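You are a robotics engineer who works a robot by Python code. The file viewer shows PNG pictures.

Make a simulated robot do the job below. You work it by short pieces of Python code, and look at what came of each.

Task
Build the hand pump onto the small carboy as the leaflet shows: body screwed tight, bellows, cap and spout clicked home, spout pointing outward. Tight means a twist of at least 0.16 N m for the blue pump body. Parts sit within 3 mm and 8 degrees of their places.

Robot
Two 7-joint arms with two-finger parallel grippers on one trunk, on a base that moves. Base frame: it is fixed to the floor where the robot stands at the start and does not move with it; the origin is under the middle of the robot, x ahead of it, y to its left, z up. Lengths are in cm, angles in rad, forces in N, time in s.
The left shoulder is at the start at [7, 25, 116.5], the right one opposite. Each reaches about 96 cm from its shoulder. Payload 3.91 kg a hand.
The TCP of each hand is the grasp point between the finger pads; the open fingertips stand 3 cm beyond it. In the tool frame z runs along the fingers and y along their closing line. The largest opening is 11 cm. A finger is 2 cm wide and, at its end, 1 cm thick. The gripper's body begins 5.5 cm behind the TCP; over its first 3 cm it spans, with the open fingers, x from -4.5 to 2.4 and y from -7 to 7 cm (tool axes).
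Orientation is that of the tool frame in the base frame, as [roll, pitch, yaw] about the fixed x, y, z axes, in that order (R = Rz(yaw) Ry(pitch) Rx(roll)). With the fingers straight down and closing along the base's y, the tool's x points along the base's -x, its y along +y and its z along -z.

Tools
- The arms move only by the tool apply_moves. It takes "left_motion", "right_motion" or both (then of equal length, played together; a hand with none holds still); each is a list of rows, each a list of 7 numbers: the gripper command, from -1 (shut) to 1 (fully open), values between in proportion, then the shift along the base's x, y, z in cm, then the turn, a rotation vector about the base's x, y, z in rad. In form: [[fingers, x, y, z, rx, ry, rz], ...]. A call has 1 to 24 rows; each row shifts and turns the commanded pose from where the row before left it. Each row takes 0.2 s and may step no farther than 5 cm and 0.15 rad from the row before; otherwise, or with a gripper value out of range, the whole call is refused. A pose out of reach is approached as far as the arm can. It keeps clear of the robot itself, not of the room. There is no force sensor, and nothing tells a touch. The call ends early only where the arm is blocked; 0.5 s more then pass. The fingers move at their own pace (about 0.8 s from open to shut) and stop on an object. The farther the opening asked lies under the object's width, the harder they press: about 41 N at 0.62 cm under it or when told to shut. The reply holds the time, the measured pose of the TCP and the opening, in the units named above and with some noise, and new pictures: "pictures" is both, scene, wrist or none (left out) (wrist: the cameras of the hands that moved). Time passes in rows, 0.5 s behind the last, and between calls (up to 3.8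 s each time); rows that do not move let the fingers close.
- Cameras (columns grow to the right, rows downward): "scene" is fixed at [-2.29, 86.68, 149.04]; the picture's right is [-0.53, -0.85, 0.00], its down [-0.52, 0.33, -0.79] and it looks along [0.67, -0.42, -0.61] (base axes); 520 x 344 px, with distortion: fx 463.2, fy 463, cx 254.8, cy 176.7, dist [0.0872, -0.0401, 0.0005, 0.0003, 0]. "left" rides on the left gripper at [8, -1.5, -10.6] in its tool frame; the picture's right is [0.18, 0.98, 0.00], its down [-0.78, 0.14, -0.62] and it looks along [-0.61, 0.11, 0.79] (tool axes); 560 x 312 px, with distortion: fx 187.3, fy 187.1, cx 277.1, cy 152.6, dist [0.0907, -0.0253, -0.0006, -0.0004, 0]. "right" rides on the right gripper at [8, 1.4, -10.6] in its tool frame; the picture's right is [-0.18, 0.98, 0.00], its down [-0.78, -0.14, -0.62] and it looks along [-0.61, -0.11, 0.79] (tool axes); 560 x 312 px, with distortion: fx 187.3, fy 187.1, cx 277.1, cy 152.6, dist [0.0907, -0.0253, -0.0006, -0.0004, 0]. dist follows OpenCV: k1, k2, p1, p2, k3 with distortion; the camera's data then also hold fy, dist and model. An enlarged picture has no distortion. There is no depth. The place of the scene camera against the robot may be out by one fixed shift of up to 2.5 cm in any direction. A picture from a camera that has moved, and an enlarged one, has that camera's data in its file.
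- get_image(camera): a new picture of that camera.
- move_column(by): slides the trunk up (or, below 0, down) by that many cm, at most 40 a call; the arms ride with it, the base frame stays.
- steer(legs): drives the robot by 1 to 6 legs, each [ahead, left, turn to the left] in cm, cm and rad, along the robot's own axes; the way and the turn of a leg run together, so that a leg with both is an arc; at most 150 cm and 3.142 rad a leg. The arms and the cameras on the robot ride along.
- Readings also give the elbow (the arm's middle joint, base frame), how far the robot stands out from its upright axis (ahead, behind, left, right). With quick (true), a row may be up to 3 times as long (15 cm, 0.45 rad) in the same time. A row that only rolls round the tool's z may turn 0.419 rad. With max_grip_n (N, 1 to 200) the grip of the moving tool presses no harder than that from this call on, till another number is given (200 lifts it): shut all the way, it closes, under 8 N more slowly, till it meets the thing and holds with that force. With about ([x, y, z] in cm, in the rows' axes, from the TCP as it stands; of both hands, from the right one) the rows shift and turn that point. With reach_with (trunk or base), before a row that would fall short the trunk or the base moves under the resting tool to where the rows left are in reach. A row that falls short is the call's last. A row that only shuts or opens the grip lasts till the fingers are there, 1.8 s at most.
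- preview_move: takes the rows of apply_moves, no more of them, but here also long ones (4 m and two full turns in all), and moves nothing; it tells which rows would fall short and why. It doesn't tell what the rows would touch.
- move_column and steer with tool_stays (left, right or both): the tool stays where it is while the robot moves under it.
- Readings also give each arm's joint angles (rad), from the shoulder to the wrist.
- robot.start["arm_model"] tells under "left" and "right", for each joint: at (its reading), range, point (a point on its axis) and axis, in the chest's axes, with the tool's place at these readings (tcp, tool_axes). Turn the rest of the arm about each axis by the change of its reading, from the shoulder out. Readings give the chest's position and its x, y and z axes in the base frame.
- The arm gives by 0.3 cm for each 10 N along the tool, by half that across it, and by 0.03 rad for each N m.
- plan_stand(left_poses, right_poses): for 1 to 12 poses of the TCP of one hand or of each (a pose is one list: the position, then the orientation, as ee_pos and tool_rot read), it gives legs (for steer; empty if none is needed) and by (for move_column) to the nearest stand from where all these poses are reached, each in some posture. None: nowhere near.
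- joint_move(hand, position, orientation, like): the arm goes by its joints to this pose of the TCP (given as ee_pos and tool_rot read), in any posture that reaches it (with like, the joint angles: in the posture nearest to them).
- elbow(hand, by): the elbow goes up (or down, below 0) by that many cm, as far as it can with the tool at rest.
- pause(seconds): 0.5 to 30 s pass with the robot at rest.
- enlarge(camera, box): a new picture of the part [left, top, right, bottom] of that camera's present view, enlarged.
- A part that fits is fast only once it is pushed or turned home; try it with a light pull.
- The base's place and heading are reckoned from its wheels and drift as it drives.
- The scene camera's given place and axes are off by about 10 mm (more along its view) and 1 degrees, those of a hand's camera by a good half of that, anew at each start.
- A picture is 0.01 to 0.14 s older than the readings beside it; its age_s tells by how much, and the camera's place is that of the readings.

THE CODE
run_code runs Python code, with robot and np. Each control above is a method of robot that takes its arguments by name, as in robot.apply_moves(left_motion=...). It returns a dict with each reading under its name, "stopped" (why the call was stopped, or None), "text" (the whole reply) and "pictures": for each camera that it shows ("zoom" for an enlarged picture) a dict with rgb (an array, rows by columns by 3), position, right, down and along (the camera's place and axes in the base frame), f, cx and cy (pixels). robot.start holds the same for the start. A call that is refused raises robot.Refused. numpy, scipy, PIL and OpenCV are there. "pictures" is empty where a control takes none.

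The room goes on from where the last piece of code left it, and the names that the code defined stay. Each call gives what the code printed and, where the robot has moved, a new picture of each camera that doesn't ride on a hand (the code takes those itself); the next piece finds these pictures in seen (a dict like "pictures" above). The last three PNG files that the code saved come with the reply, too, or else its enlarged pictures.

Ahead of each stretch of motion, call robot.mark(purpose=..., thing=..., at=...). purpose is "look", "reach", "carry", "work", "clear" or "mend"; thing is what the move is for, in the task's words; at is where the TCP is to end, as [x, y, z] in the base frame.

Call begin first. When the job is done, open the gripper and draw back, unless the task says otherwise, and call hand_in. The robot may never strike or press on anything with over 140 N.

Request:
begin()

```text
The code runs in /workdir/runs/start0.
t: 0.0
left_ee_pos: [33.46, 44.72, 127.12]
left_tool_rot: [-3.14, -0.002, -3.141]
left_finger_gap: 11.0
left_joint angles: [0.398, 2.075, 0.161, 2.03, 2.274, -1.834, 0.492]
left_elbow: [1.0, 59.91, 135.27]
right_ee_pos: [42.17, 4.5, 118.63]
right_tool_rot: [-3.139, 0.0, 3.141]
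right_finger_gap: 10.99
right_joint angles: [1.677, 0.14, -1.096, 1.829, -1.326, 2.011, -1.372]
right_elbow: [46.29, -28.59, 121.5]
trunk travel left (down, up): [-60.0, 34.0]
robot x, y, heading: [-0.0, 0.16, 0.001]
stands out: [53.6, 29.0, 68.7, 35.8]
chest position: [0.42, 0.2, 116.44]
chest axes: [[1.0, 0.0, -0.0027], [0.0, 1.0, -0.0017], [0.0027, 0.0017, 1.0]]
at 0 s; pictures: scene
```

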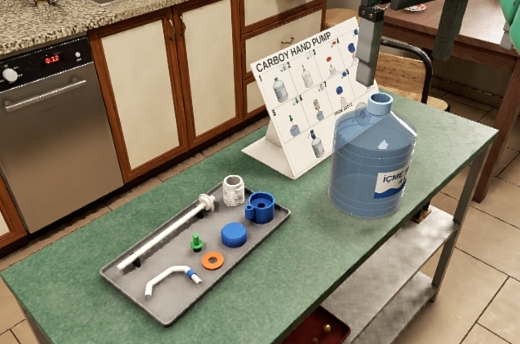

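```python
from PIL import Image
import cv2, json
print(robot.start.keys())
print(robot.start['arm_model'])
print(robot.start['text'])
def save(p,name,scale=1):
    im=Image.fromarray(p['rgb'])
    if scale!=1: im=im.resize((int(im.width*scale),int(im.height*scale)),Image.LANCZOS)
    im.save(name)
r=robot.enlarge(camera='scene',box=[240,10,390,185]); z=r['pictures']['zoom']; print(z['rgb'].shape); save(z,'a.png')
r=robot.enlarge(camera='scene',box=[90,165,300,335]); z2=r['pictures']['zoom']; save(z2,'b.png')
print({k:v for k,v in z2.items() if k!='rgb'})
```

```text
dict_keys(['stopped', 'text', 't', 'left_ee_pos', 'left_tool_rot', 'left_finger_gap', 'left_joint angles', 'left_elbow', 'right_ee_pos', 'right_tool_rot', 'right_finger_gap', 'right_joint angles', 'right_elbow', 'trunk travel left (down, up)', 'robot x, y, heading', 'stands out', 'chest position', 'chest axes', 'pictures', 'arm_model'])
{'left': {'at': [0.39776, 2.07537, 0.16057, 2.02912, 2.27486, -1.83417, 0.49236], 'range': [[-1.15192, 2.96706], [-0.40143, 2.56563], [-2.56563, 2.56563], [0.03491, 2.51327], [-2.86234, 2.86234], [-2.00713, 2.00713], [-3.00197, 3.00197]], 'point': [[6.68, 17.24, 0.08], [6.68, 24.8, 0.09], [4.42, 35.29, 5.46], [0.85, 59.63, 18.99], [11.33, 55.71, 23.36], [32.71, 44.21, 29.98], [32.73, 44.23, 24.48]], 'axis': [[0.0, -1.0, -0.0017], [0.9209, -0.0007, 0.3899], [0.1885, -0.8746, -0.4467], [0.4842, 0.4785, -0.7325], [-0.8497, 0.4571, -0.263], [-0.4727, -0.8812, -0.0043], [-0.0045, -0.0025, 1.0]], 'slides': [False, False, False, False, False, False, False], 'tcp': [32.79, 44.26, 10.98], 'tool_axes': [[-1.0, 0.0, -0.0045], [0.0, 1.0, 0.0025], [0.0045, 0.0025, -1.0]]}, 'right': {'at': [1.67709, 0.13893, -1.09607, 1.82876, -1.3261, 2.00975, -1.37165], 'range': [[-1.15192, 2.96706], [-0.40143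, 2.56563], [-2.56563, 2.56563], [0.03491, 2.51327], [-2.86234, 2.86234], [-2.00713, 2.00713], [-3.00197, 3.00197]], 'point': [[6.68, -17.64, 0.02], [6.68, -25.2, 0.01], [18.5, -26.87, 1.3], [46.21, -28.99, 5.25], [46.01, -18.31, 10.75], [41.45, 3.98, 21.47], [41.48, 4.0, 15.97]], 'axis': [[0.0, -1.0, -0.0017], [0.1089, 0.0017, -0.9941], [0.9845, -0.1387, 0.1076], [-0.1598, -0.4543, 0.8764], [-0.1809, 0.8863, 0.4264], [-0.9802, -0.1977, -0.0048], [0.0044, 0.0025, -1.0]], 'slides': [False, False, False, False, False, False, False], 'tcp': [41.54, 4.03, 2.47], 'tool_axes': [[-1.0, 0.0, -0.0044], [0.0, 1.0, 0.0025], [0.0044, 0.0025, -1.0]]}}
t: 0.0
left_ee_pos: [33.46, 44.72, 127.12]
left_tool_rot: [-3.14, -0.002, -3.141]
left_finger_gap: 11.0
left_joint angles: [0.398, 2.075, 0.161, 2.03, 2.274, -1.834, 0.492]
left_elbow: [1.0, 59.91, 135.27]
right_ee_pos: [42.17, 4.5, 118.63]
right_tool_rot: [-3.139, 0.0, 3.141]
right_finger_gap: 10.99
right_joint angles: [1.677, 0.14, -1.096, 1.829, -1.326, 2.011, -1.372]
right_elbow: [46.29, -28.59, 121.5]
trunk travel left (down, up): [-60.0, 34.0]
robot x, y, heading: [-0.0, 0.16, 0.001]
stands out: [53.6, 29.0, 68.7, 35.8]
chest position: [0.42, 0.2, 116.44]
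chest axes: [[1.0, 0.0, -0.0027], [0.0, 1.0, -0.0017], [0.0027, 0.0017, 1.0]]
(347, 520, 3)
{'position': array([ -2.29,  86.68, 149.04]), 'right': array([-0.5343, -0.8453,  0.    ]), 'down': array([-0.5198,  0.3285, -0.7886]), 'along': array([ 0.6666, -0.4213, -0.6149]), 'f': 953.8, 'cx': 381.4, 'cy': 24.0, 'age_s': 0.057}
at 0 s; pictures: a.png, b.png
```

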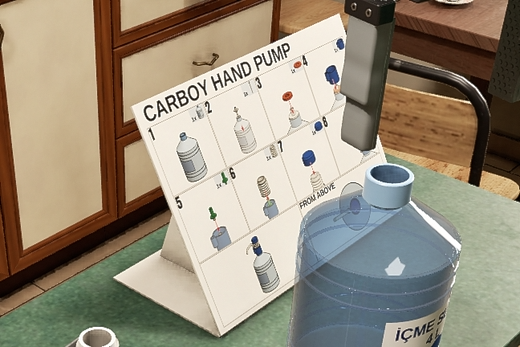

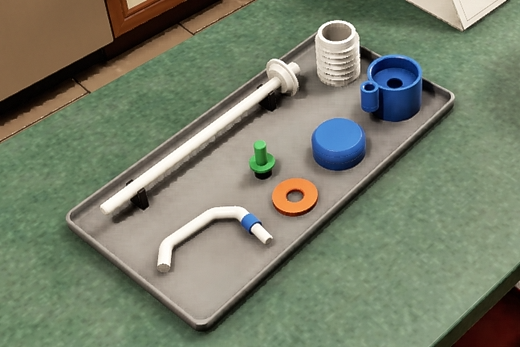

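```python
def zoom(cam,box,name=None,scale=2):
    r=robot.enlarge(camera=cam,box=box); z=r['pictures']['zoom']
    if name: save(z,name,scale)
    return z
z=zoom('scene',[250,45,335,140],'a.png')
pl=robot.get_image(camera='left')['pictures']['left']; save(pl,'b.png',2)
pr=robot.get_image(camera='right')['pictures']['right']; save(pr,'c.png',2)
print({k:v for k,v in pl.items() if k!='rgb'});print({k:v for k,v in pr.items() if k!='rgb'})
```

```text
{'position': array([ 25.57,  43.3 , 137.63]), 'right': array([-1.787e-01,  9.839e-01, -3.000e-04]), 'down': array([0.776 , 0.141 , 0.6147]), 'along': array([ 0.6049,  0.1096, -0.7887]), 'f': 187.3, 'cx': 277.1, 'cy': 152.6, 'fy': 187.1, 'dist': array([ 0.0907, -0.0253, -0.0006, -0.0004,  0.    ]), 'model': 'radial', 'age_s': 0.027}
{'position': array([ 34.15,   5.91, 129.25]), 'right': array([ 1.788e-01,  9.839e-01, -3.000e-04]), 'down': array([ 0.7752, -0.1408,  0.6157]), 'along': array([ 0.6058, -0.1103, -0.7879]), 'f': 187.3, 'cx': 277.1, 'cy': 152.6, 'fy': 187.1, 'dist': array([ 0.0907, -0.0253, -0.0006, -0.0004,  0.    ]), 'model': 'radial', 'age_s': 0.046}
at 0 s; pictures: a.png, b.png, c.png
```

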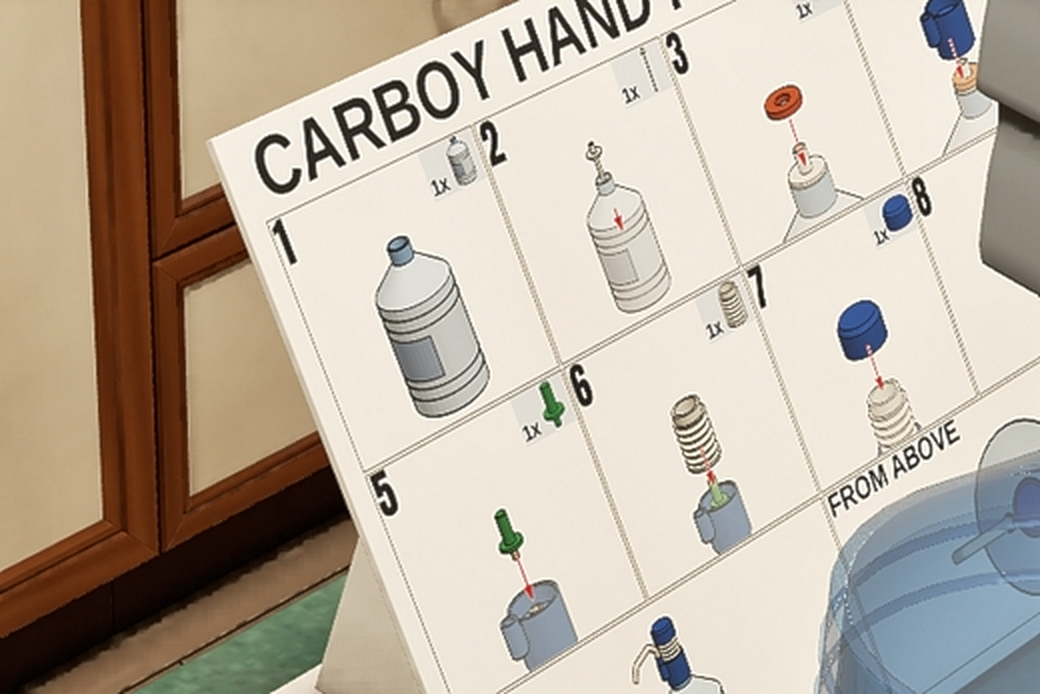

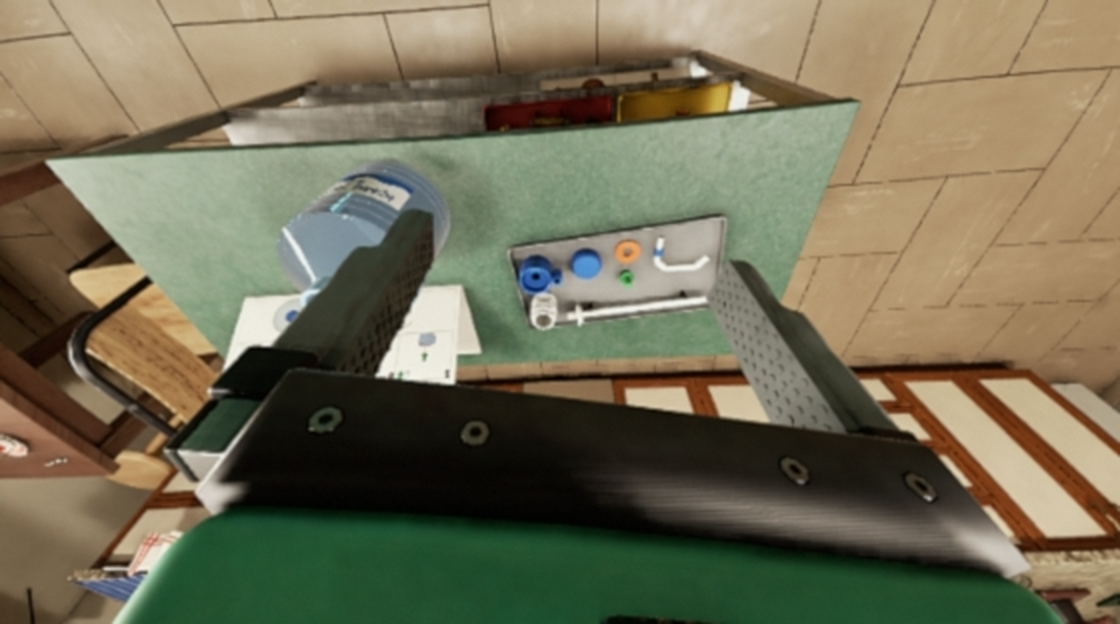

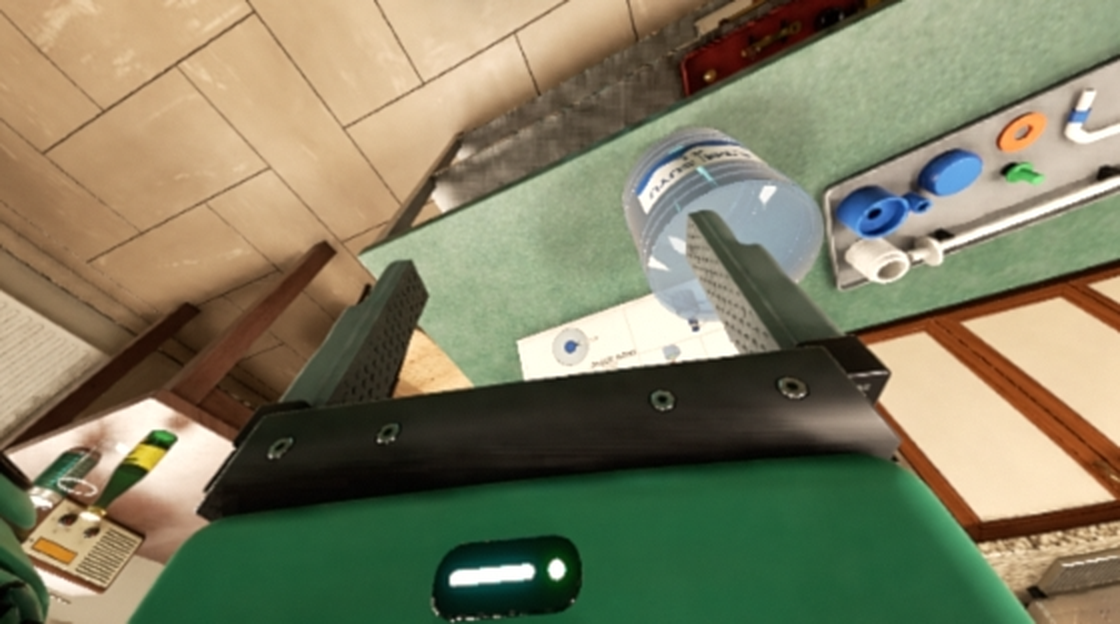

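```python
z=zoom('scene',[300,15,387,73],'a.png')
z=zoom('scene',[290,95,377,165],'b.png')
z=zoom('right',[250,150,343,202],'c.png')
```

```text
at 0 s; pictures: a.png, b.png, c.png
```

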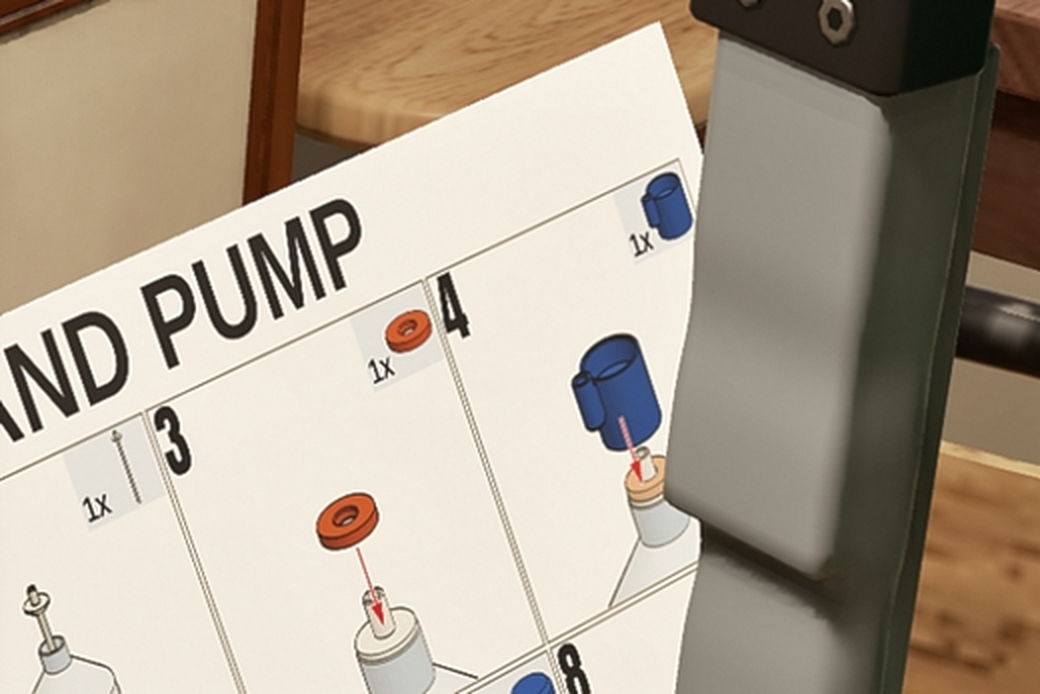

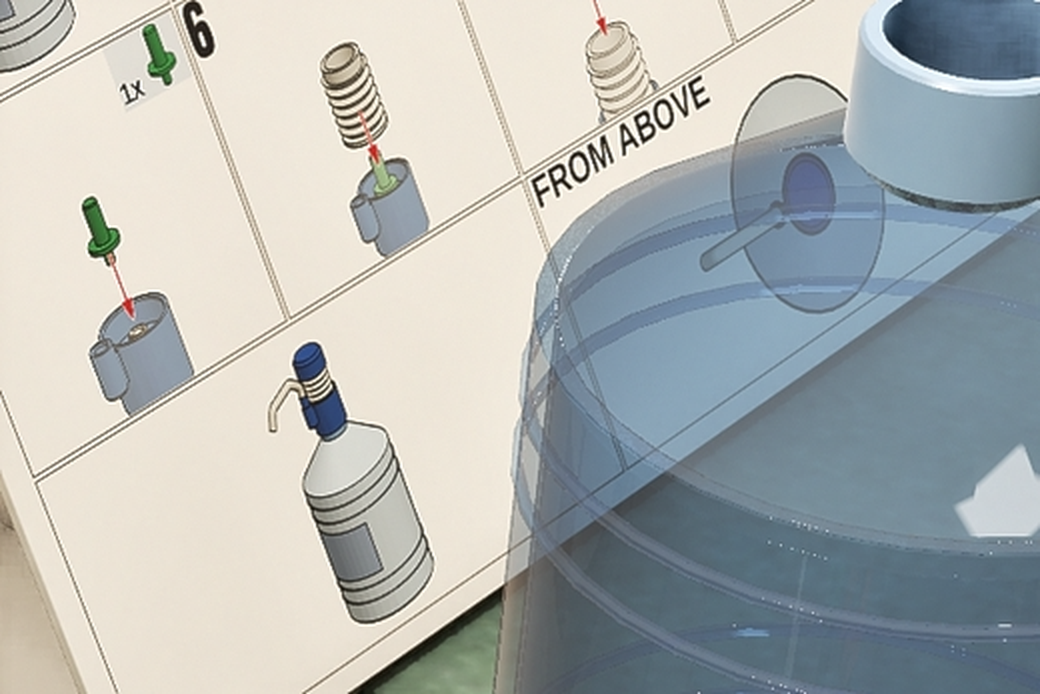

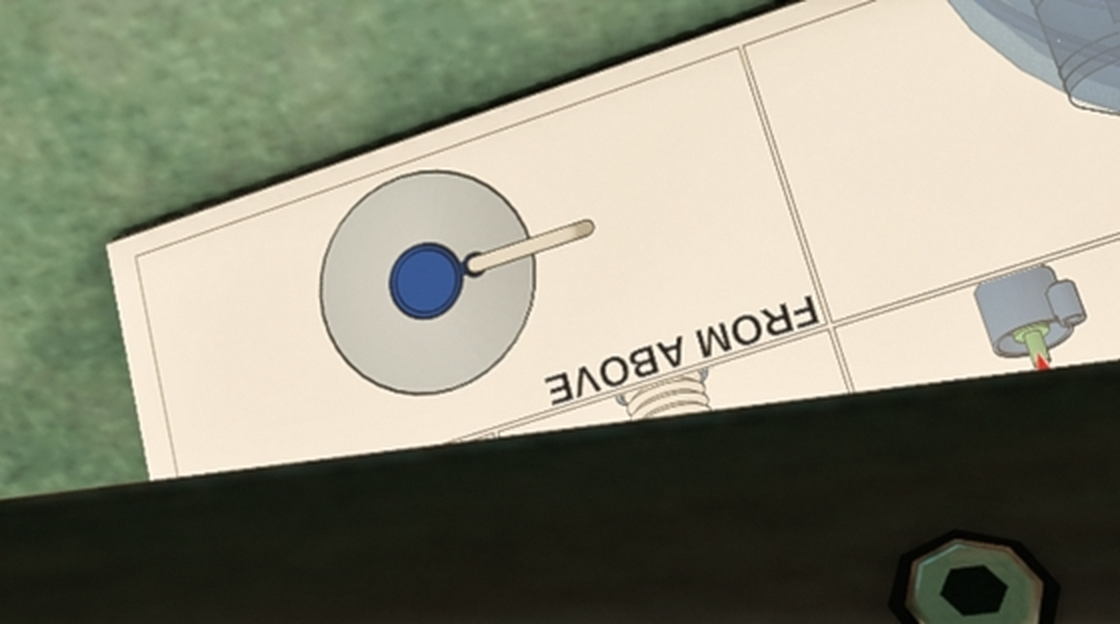

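```python
zA=zoom('scene',[195,168,282,226],'a.png')
zB=zoom('scene',[175,218,262,276],'b.png')
zC=zoom('scene',[110,245,212,312],'c.png')
```

```text
at 0 s; pictures: a.png, b.png, c.png
```

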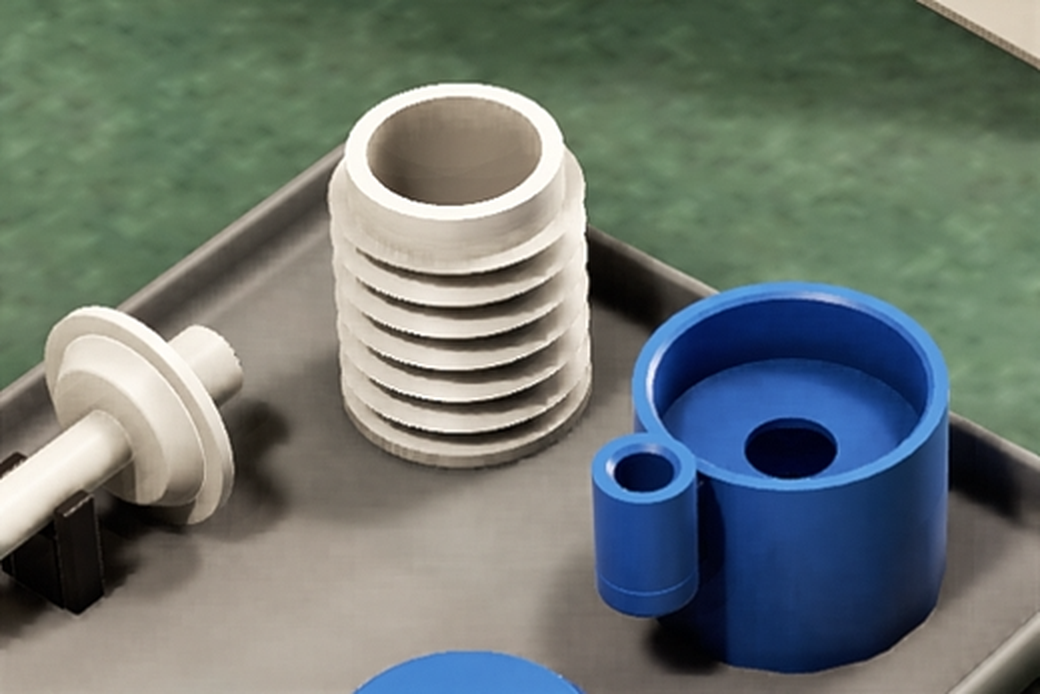

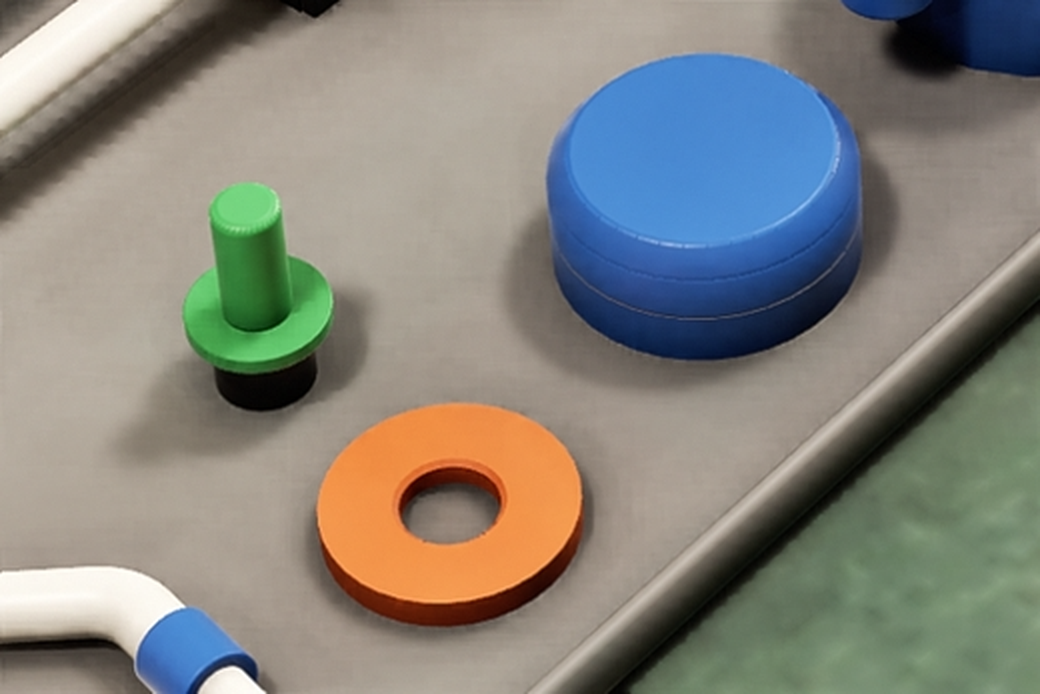

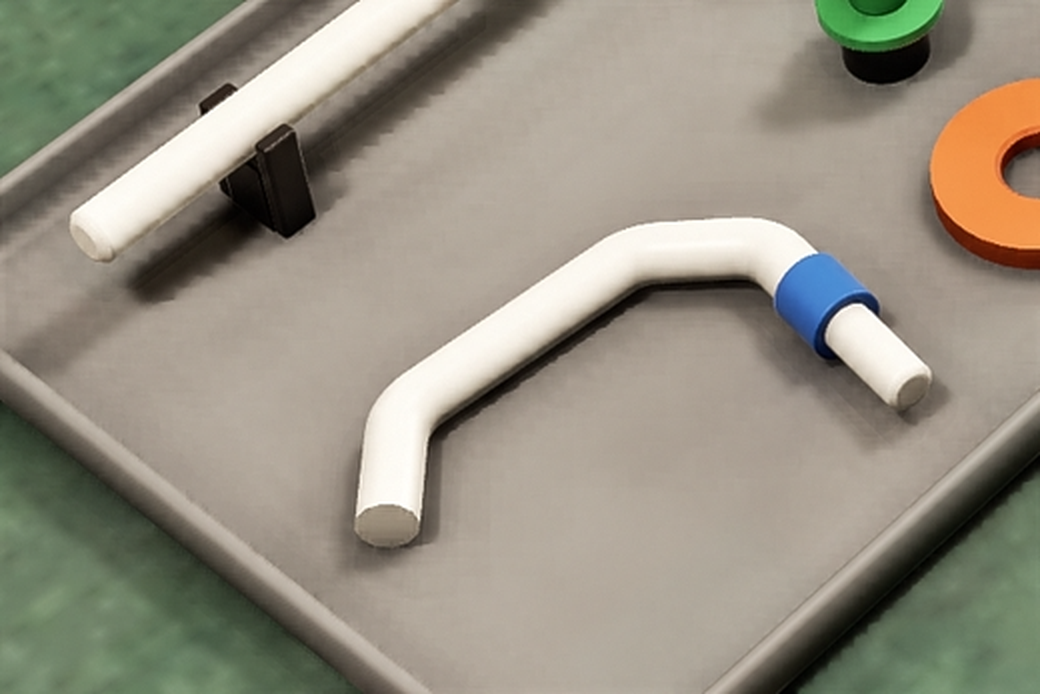

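```python
zL1=zoom('left',[248,112,341,170],'a.png')
zL2=zoom('left',[295,105,388,165],'b.png')
zR1=zoom('right',[405,70,515,150],'c.png')
for z in (zL1,zL2,zR1): print(z['rgb'].shape,{k:v for k,v in z.items() if k!='rgb'})
```

```text
(312, 560, 3) {'position': array([ 25.57,  43.3 , 137.63]), 'right': array([-1.787e-01,  9.839e-01, -3.000e-04]), 'down': array([0.776 , 0.141 , 0.6147]), 'along': array([ 0.6049,  0.1096, -0.7887]), 'f': 1009.0, 'cx': 187.7, 'cy': 217.9, 'age_s': 0.027}
(312, 560, 3) {'position': array([ 25.57,  43.3 , 137.63]), 'right': array([-1.787e-01,  9.839e-01, -3.000e-04]), 'down': array([0.776 , 0.141 , 0.6147]), 'along': array([ 0.6049,  0.1096, -0.7887]), 'f': 977.4, 'cx': -48.5, 'cy': 246.9, 'age_s': 0.027}
(312, 560, 3) {'position': array([ 34.15,   5.91, 129.25]), 'right': array([ 1.788e-01,  9.839e-01, -3.000e-04]), 'down': array([ 0.7752, -0.1408,  0.6157]), 'along': array([ 0.6058, -0.1103, -0.7879]), 'f': 760.6, 'cx': -417.6, 'cy': 320.9, 'age_s': 0.046}
at 0 s; pictures: a.png, b.png, c.png
```

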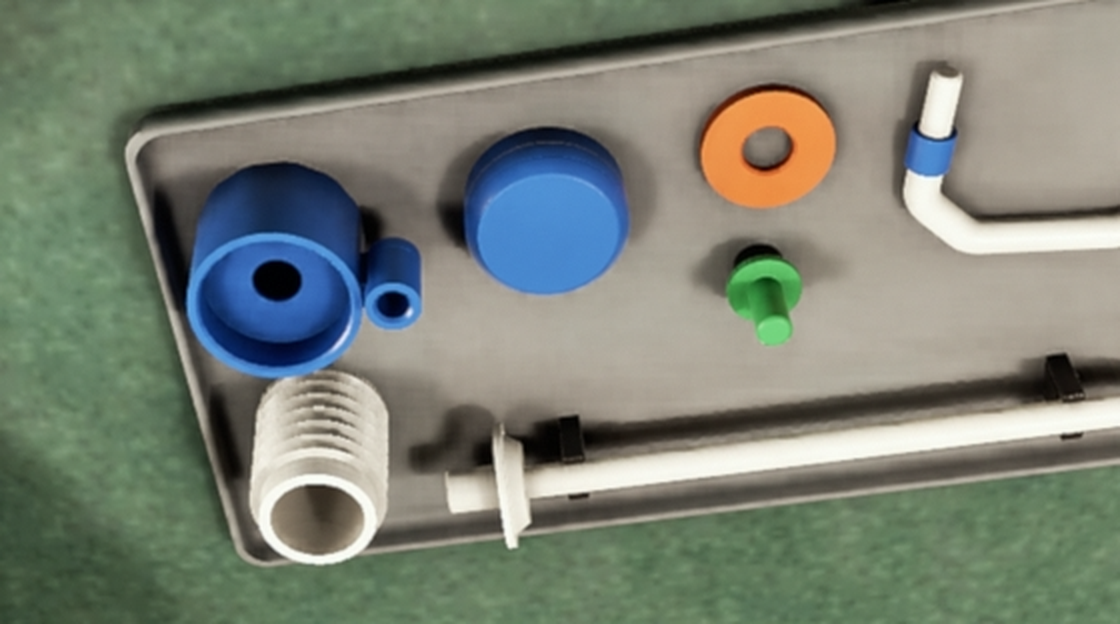

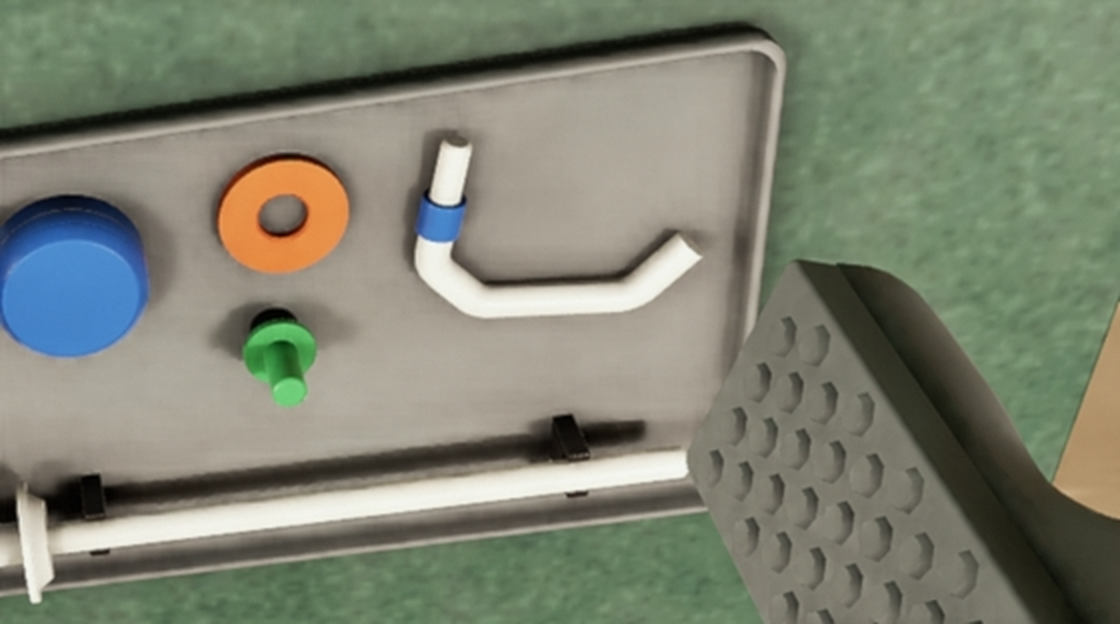

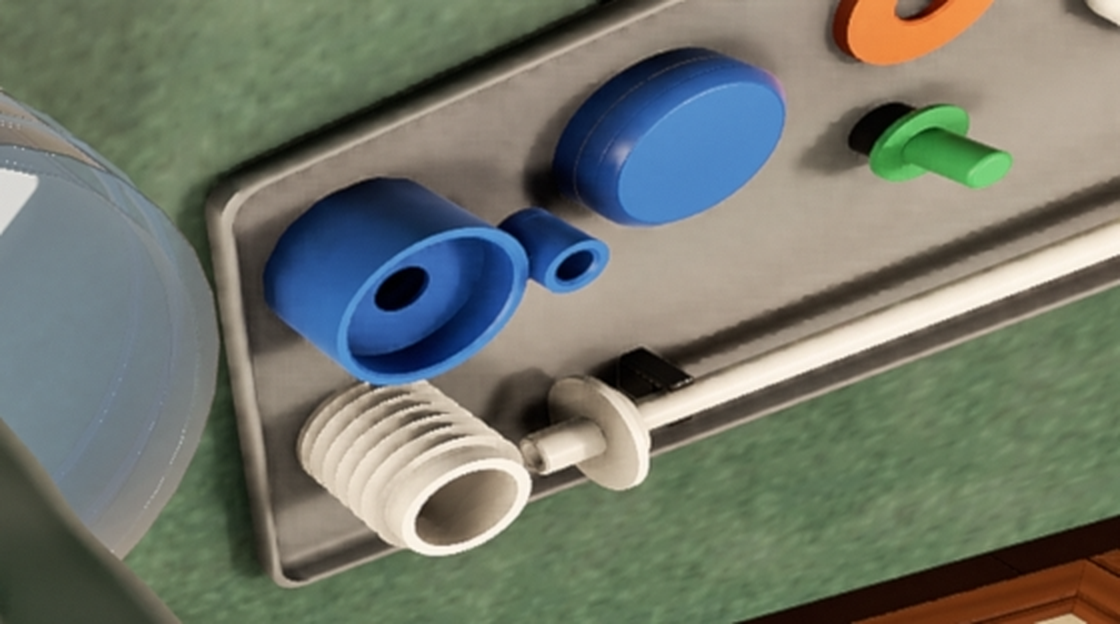

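```python
from scipy.spatial.transform import Rotation as Rot
from scipy.optimize import least_squares
np.set_printoptions(precision=3,suppress=True,linewidth=160)
def ray(p,u,v,s=2):
    # u,v in saved picture scaled by s
    u=(u+0.5)/s-0.5; v=(v+0.5)/s-0.5
    if 'dist' in p:
        K=np.array([[p['f'],0,p['cx']],[0,p.get('fy',p['f']),p['cy']],[0,0,1]])
        x,y=cv2.undistortPoints(np.array([[[u,v]]],float),K,np.array(p['dist']))[0,0]
    else:
        x=(u-p['cx'])/p['f']; y=(v-p['cy'])/p['f']
    d=x*np.array(p['right'])+y*np.array(p['down'])+np.array(p['along'])
    return np.array(p['position'],float),d/np.linalg.norm(d)
def proj(p,X,s=2):
    X=np.atleast_2d(X)-p['position']
    c=np.stack([X@p['right'],X@p['down'],X@p['along']],1)
    x=c[:,0]/c[:,2];y=c[:,1]/c[:,2]
    if 'dist' in p:
        k1,k2,p1,p2,k3=p['dist'];r2=x*x+y*y;k=1+k1*r2+k2*r2*r2
        x,y=x*k+2*p1*x*y+p2*(r2+2*x*x),y*k+p1*(r2+2*y*y)+2*p2*x*y
    u=x*p['f']+p['cx'];v=y*p.get('fy',p['f'])+p['cy']
    return np.stack([(u+.5)*s-.5,(v+.5)*s-.5],1)
def tri(*rays):
    A=np.zeros((3,3));b=np.zeros(3)
    for o,d in rays:
        M=np.eye(3)-np.outer(d,d);A+=M;b+=M@o
    X=np.linalg.solve(A,b)
    return X,np.array([np.linalg.norm(np.cross(X-o,d)) for o,d in rays])
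def onz(r,z):
    o,d=r;return o+d*(z-o[2])/d[2]
F={'bodytop':[(zA,791,386),(zL1,275,304),(zR1,432,305)],
'sock':[(zA,645,468),(zL1,392,305),(zR1,577,265)],
'beltop':[(zA,455,151),(zL1,318,518),(zR1,468,505)],
'captop':[(zB,704,150),(zL1,549,232),(zR1,700,152)],
'valvetop':[(zB,245,207),(zL1,773,329),(zR1,989,169)],
'washer':[(zB,450,503),(zL1,768,149)],
'spoutend':[(zC,388,526),(zL2,688,244)],
'spoutin':[(zC,912,390),(zL2,457,141)],
}
for k,v in F.items():
    rs=[ray(*a) for a in v]
    print(k,tri(*rs), 'LR',tri(*rs[1:]) if len(rs)>2 else '')
zN=zoom('scene',[335,75,422,133],'a.png')
zN2=zoom('scene',[310,80,450,230],'b.png')
zN3=zoom('left',[125,70,235,170],'c.png')
```

```text
bodytop (array([63.586, 44.923, 81.554]), array([1.311, 1.835, 1.023])) LR (array([66.383, 47.006, 77.813]), array([0.158, 0.158]))
sock (array([62.532, 48.723, 82.145]), array([1.28 , 1.813, 1.043])) LR (array([65.252, 51.053, 78.448]), array([0.158, 0.158]))
beltop (array([71.264, 47.586, 83.109]), array([1.275, 1.919, 1.066])) LR (array([74.787, 49.97 , 79.252]), array([0.146, 0.146]))
captop (array([60.543, 53.715, 79.419]), array([1.268, 1.85 , 1.124])) LR (array([63.226, 56.495, 75.328]), array([0.208, 0.208]))
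valvetop (array([62.011, 61.773, 81.049]), array([1.14 , 1.82 , 1.145])) LR (array([64.835, 65.193, 76.948]), array([0.19, 0.19]))
washer (array([54.518, 61.08 , 81.006]), array([0.716, 0.716])) LR 
spoutend (array([53.312, 74.754, 80.808]), array([0.643, 0.643])) LR 
spoutin (array([50.881, 65.709, 81.109]), array([0.679, 0.679])) LR
at 0 s; pictures: a.png, b.png, c.png
```

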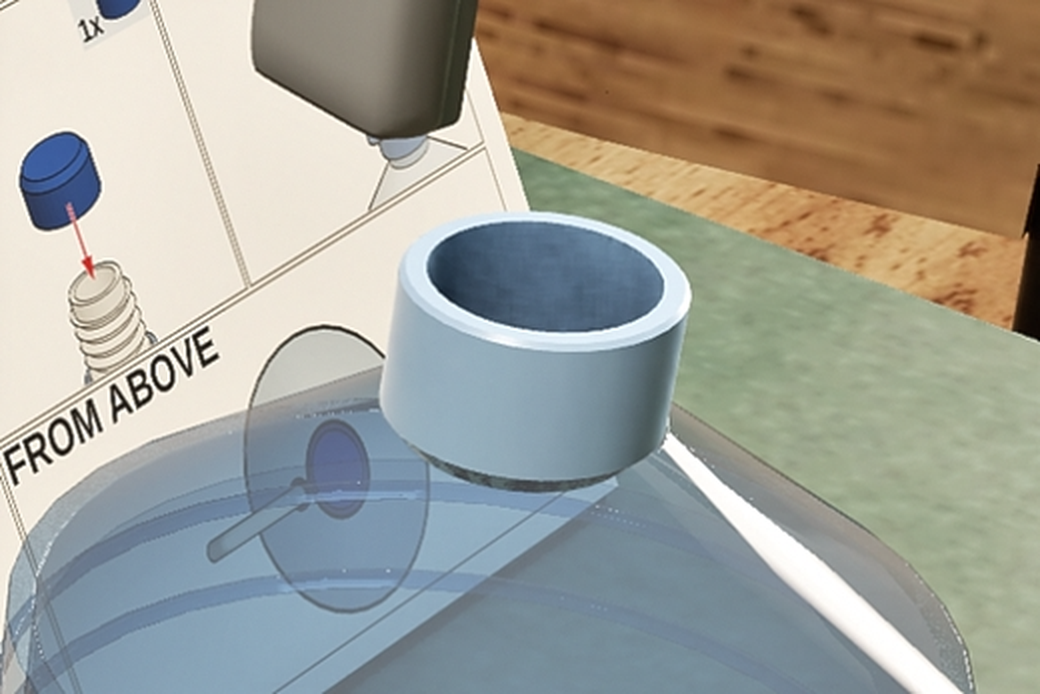

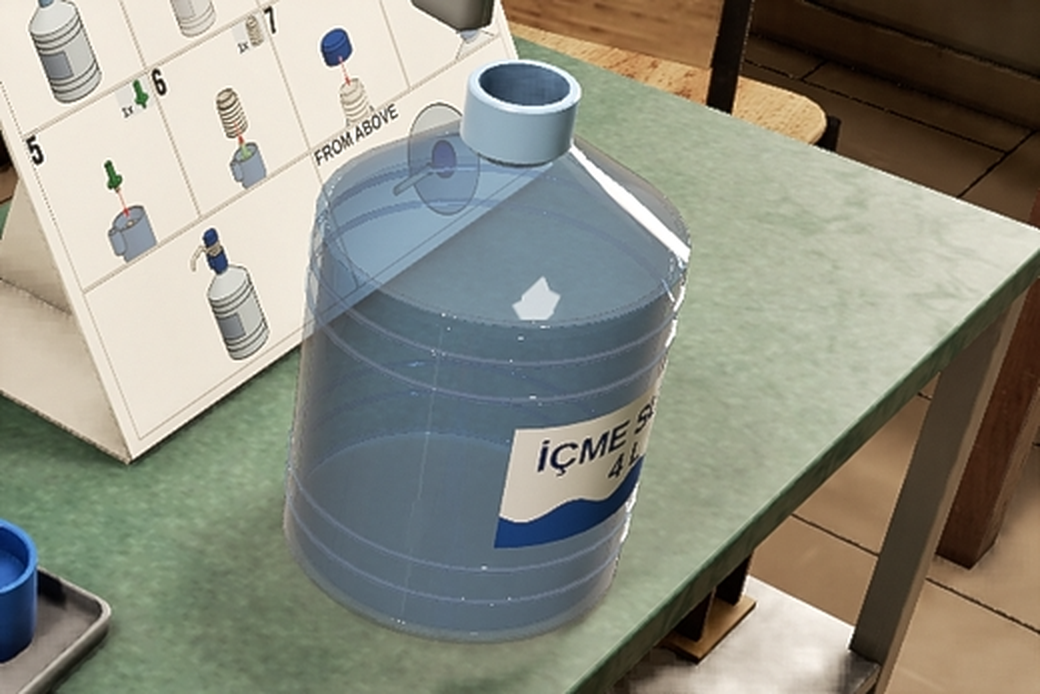

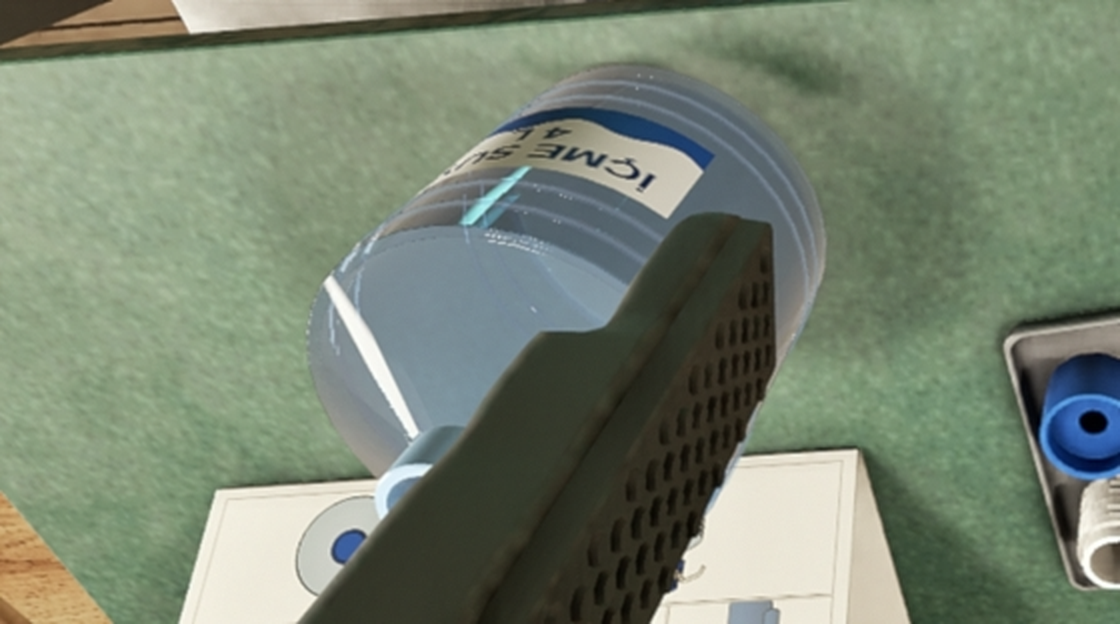

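```python
rs=[robot.get_image(camera='left') for i in range(6)]
print(rs[0].keys())
for r in rs: print(r['t'],r['left_ee_pos'],r['left_tool_rot'],r['left_finger_gap'],r['pictures']['left']['position'],r['pictures']['left']['along'],r['chest position'])
zfa=zoom('left',[150,95,250,195],'a.png')
zfb=zoom('left',[340,122,440,222],'b.png')
zs=zoom('scene',[330,0,417,90],'c.png')
```

```text
dict_keys(['stopped', 'text', 'taken', 'pictures'])
Traceback (most recent call last):
  File "code7", line 4, in <module>
    for r in rs: print(r['t'],r['left_ee_pos'],r['left_tool_rot'],r['left_finger_gap'],r['pictures']['left']['position'],r['pictures']['left']['along'],r['chest position'])
                       ~^^^^^
KeyError: 't'
at 0 s; pictures: none, as the robot has not moved
```

```python
print(rs[0]['text'],rs[0]['taken'])
for r in rs: print(r['pictures']['left']['position'],r['pictures']['left']['along'],r['pictures']['left']['right'])
zfa=zoom('left',[150,95,250,195],'a.png')
zfb=zoom('left',[340,122,440,222],'b.png')
zs=zoom('scene',[330,0,417,90],'c.png')
```

```text
taken 
[ 25.57  43.3  137.63] [ 0.605  0.11  -0.789] [-0.179  0.984 -0.   ]
[ 25.57  43.3  137.63] [ 0.605  0.11  -0.789] [-0.179  0.984 -0.   ]
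[ 25.57  43.3  137.63] [ 0.605  0.11  -0.789] [-0.179  0.984 -0.   ]
[ 25.57  43.3  137.63] [ 0.605  0.11  -0.789] [-0.179  0.984 -0.   ]
[ 25.57  43.3  137.63] [ 0.605  0.11  -0.789] [-0.179  0.984 -0.   ]
[ 25.57  43.3  137.63] [ 0.605  0.11  -0.789] [-0.179  0.984 -0.   ]
at 0 s; pictures: a.png, b.png, c.png
```

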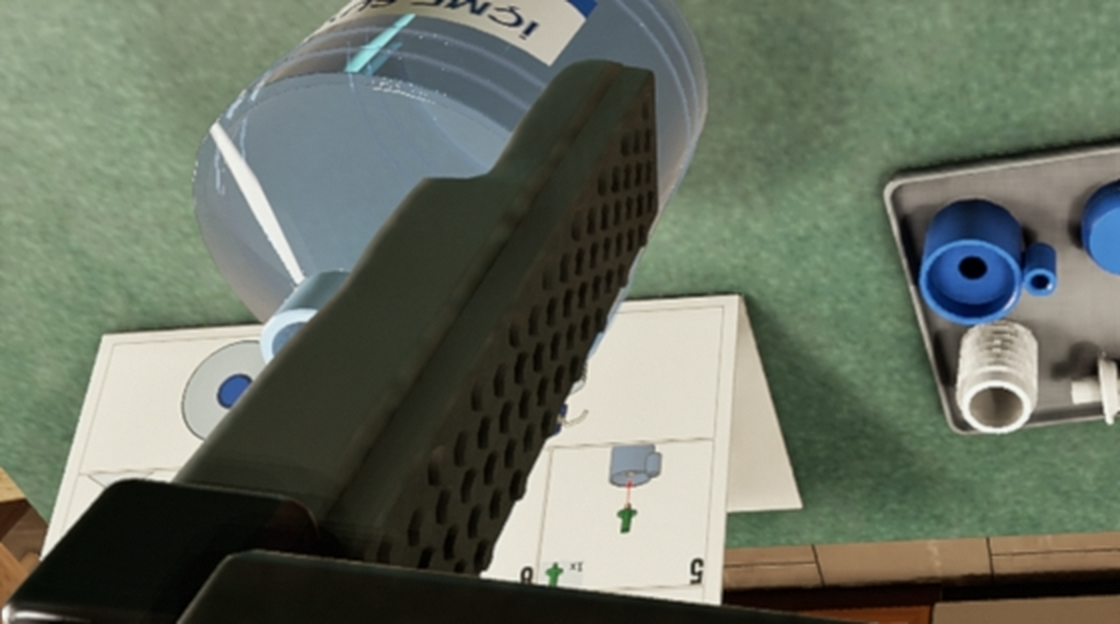

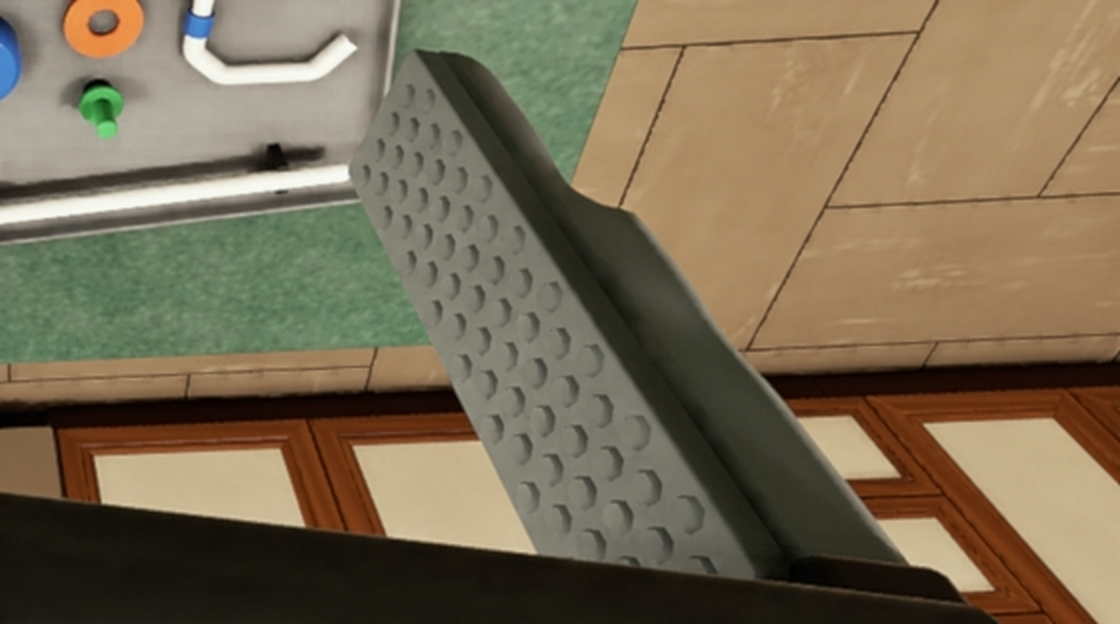

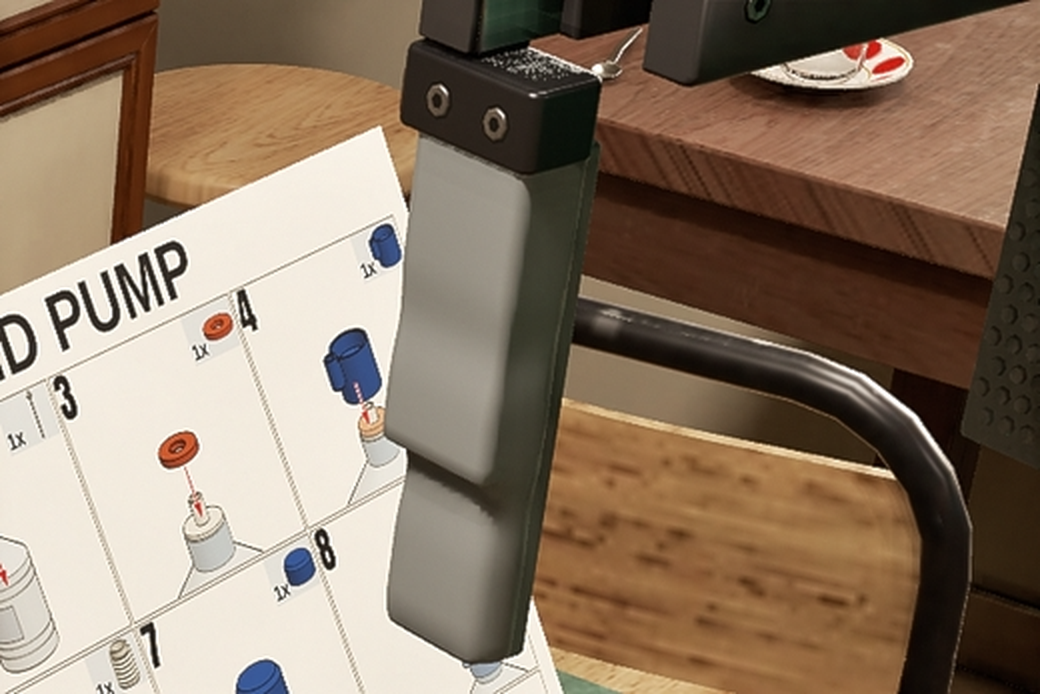

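```python
zfc=zoom('right',[160,120,253,172],'a.png')
zfd=zoom('right',[320,95,413,150],'b.png')
zs2=zoom('scene',[400,15,487,73],'c.png')
```

```text
at 0 s; pictures: a.png, b.png, c.png
```

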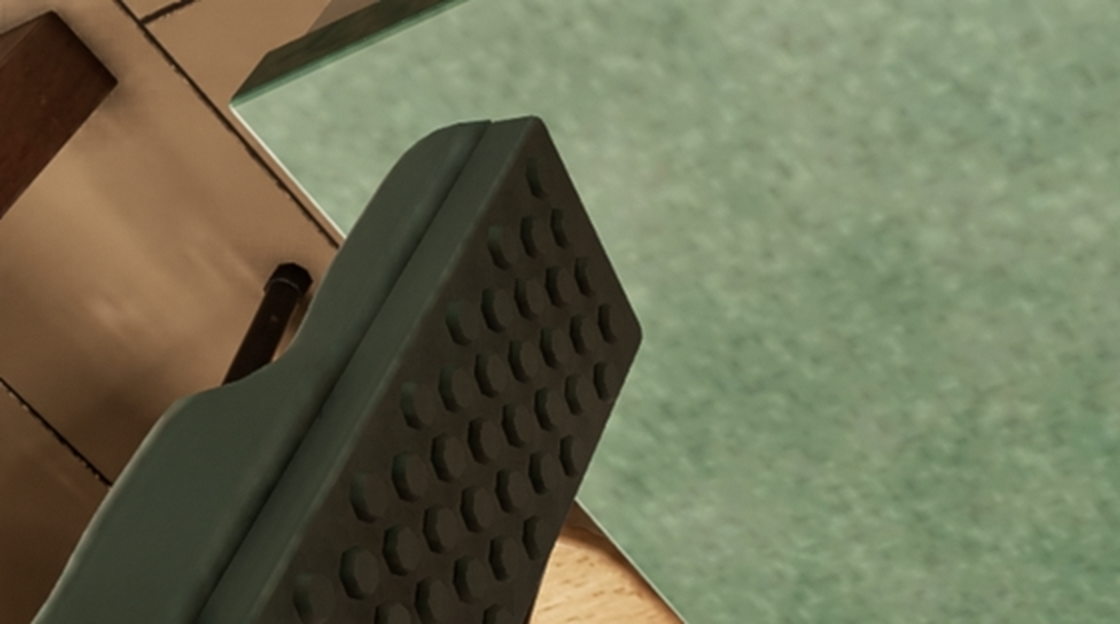

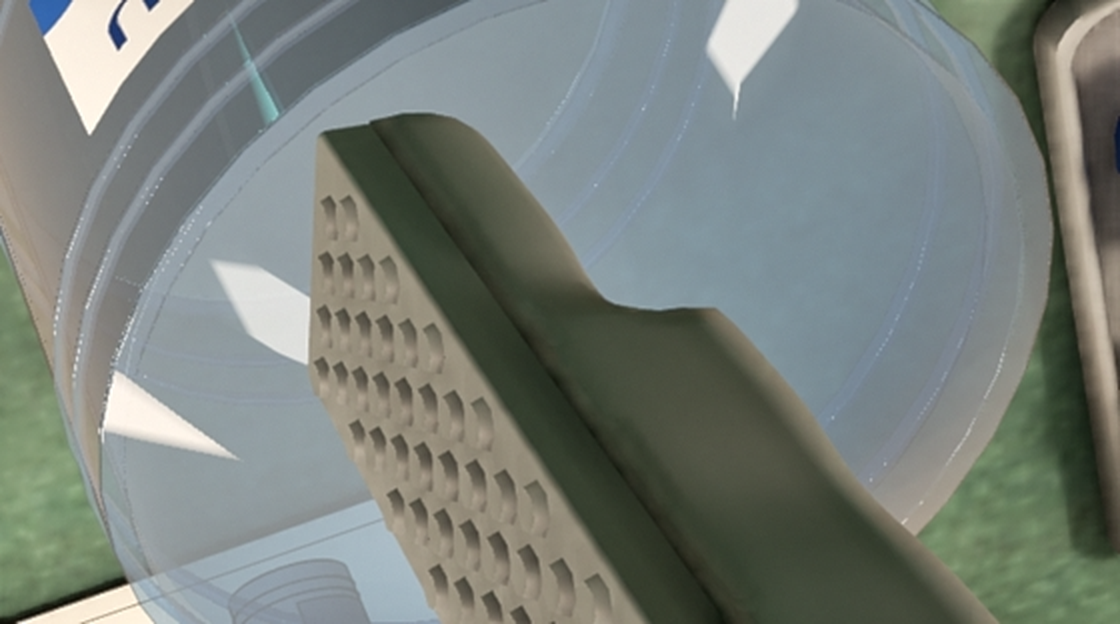

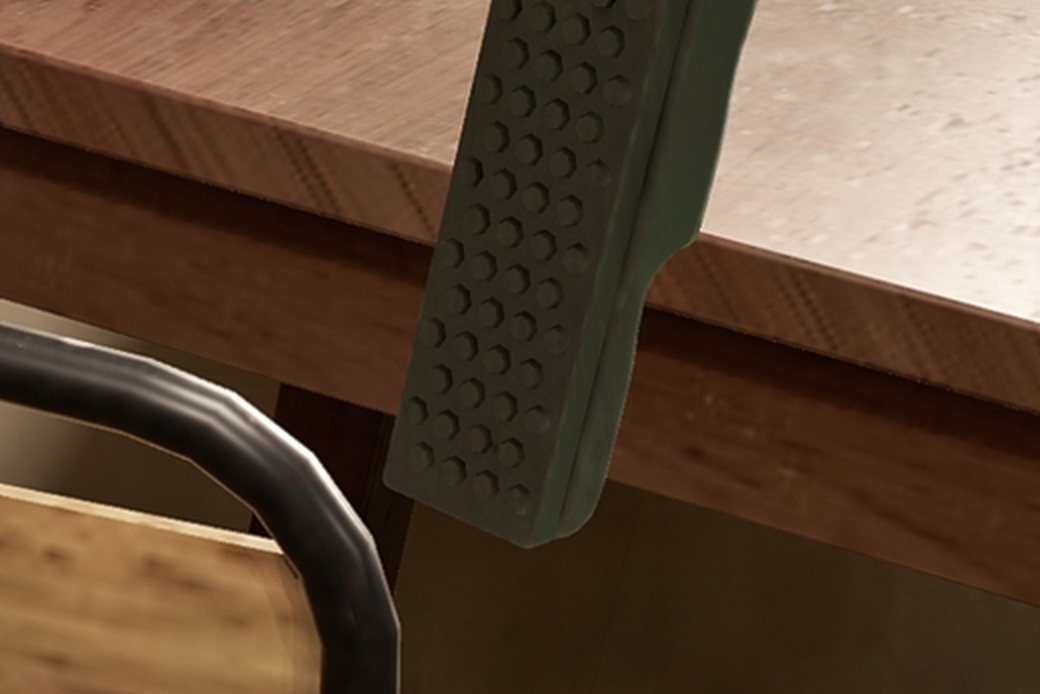

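```python
zT1=zoom('scene',[420,100,520,166],'a.png')
zT2=zoom('left',[10,55,103,107],'b.png')
zT3=zoom('right',[160,100,280,200],'c.png')
```

```text
at 0 s; pictures: a.png, b.png, c.png
```

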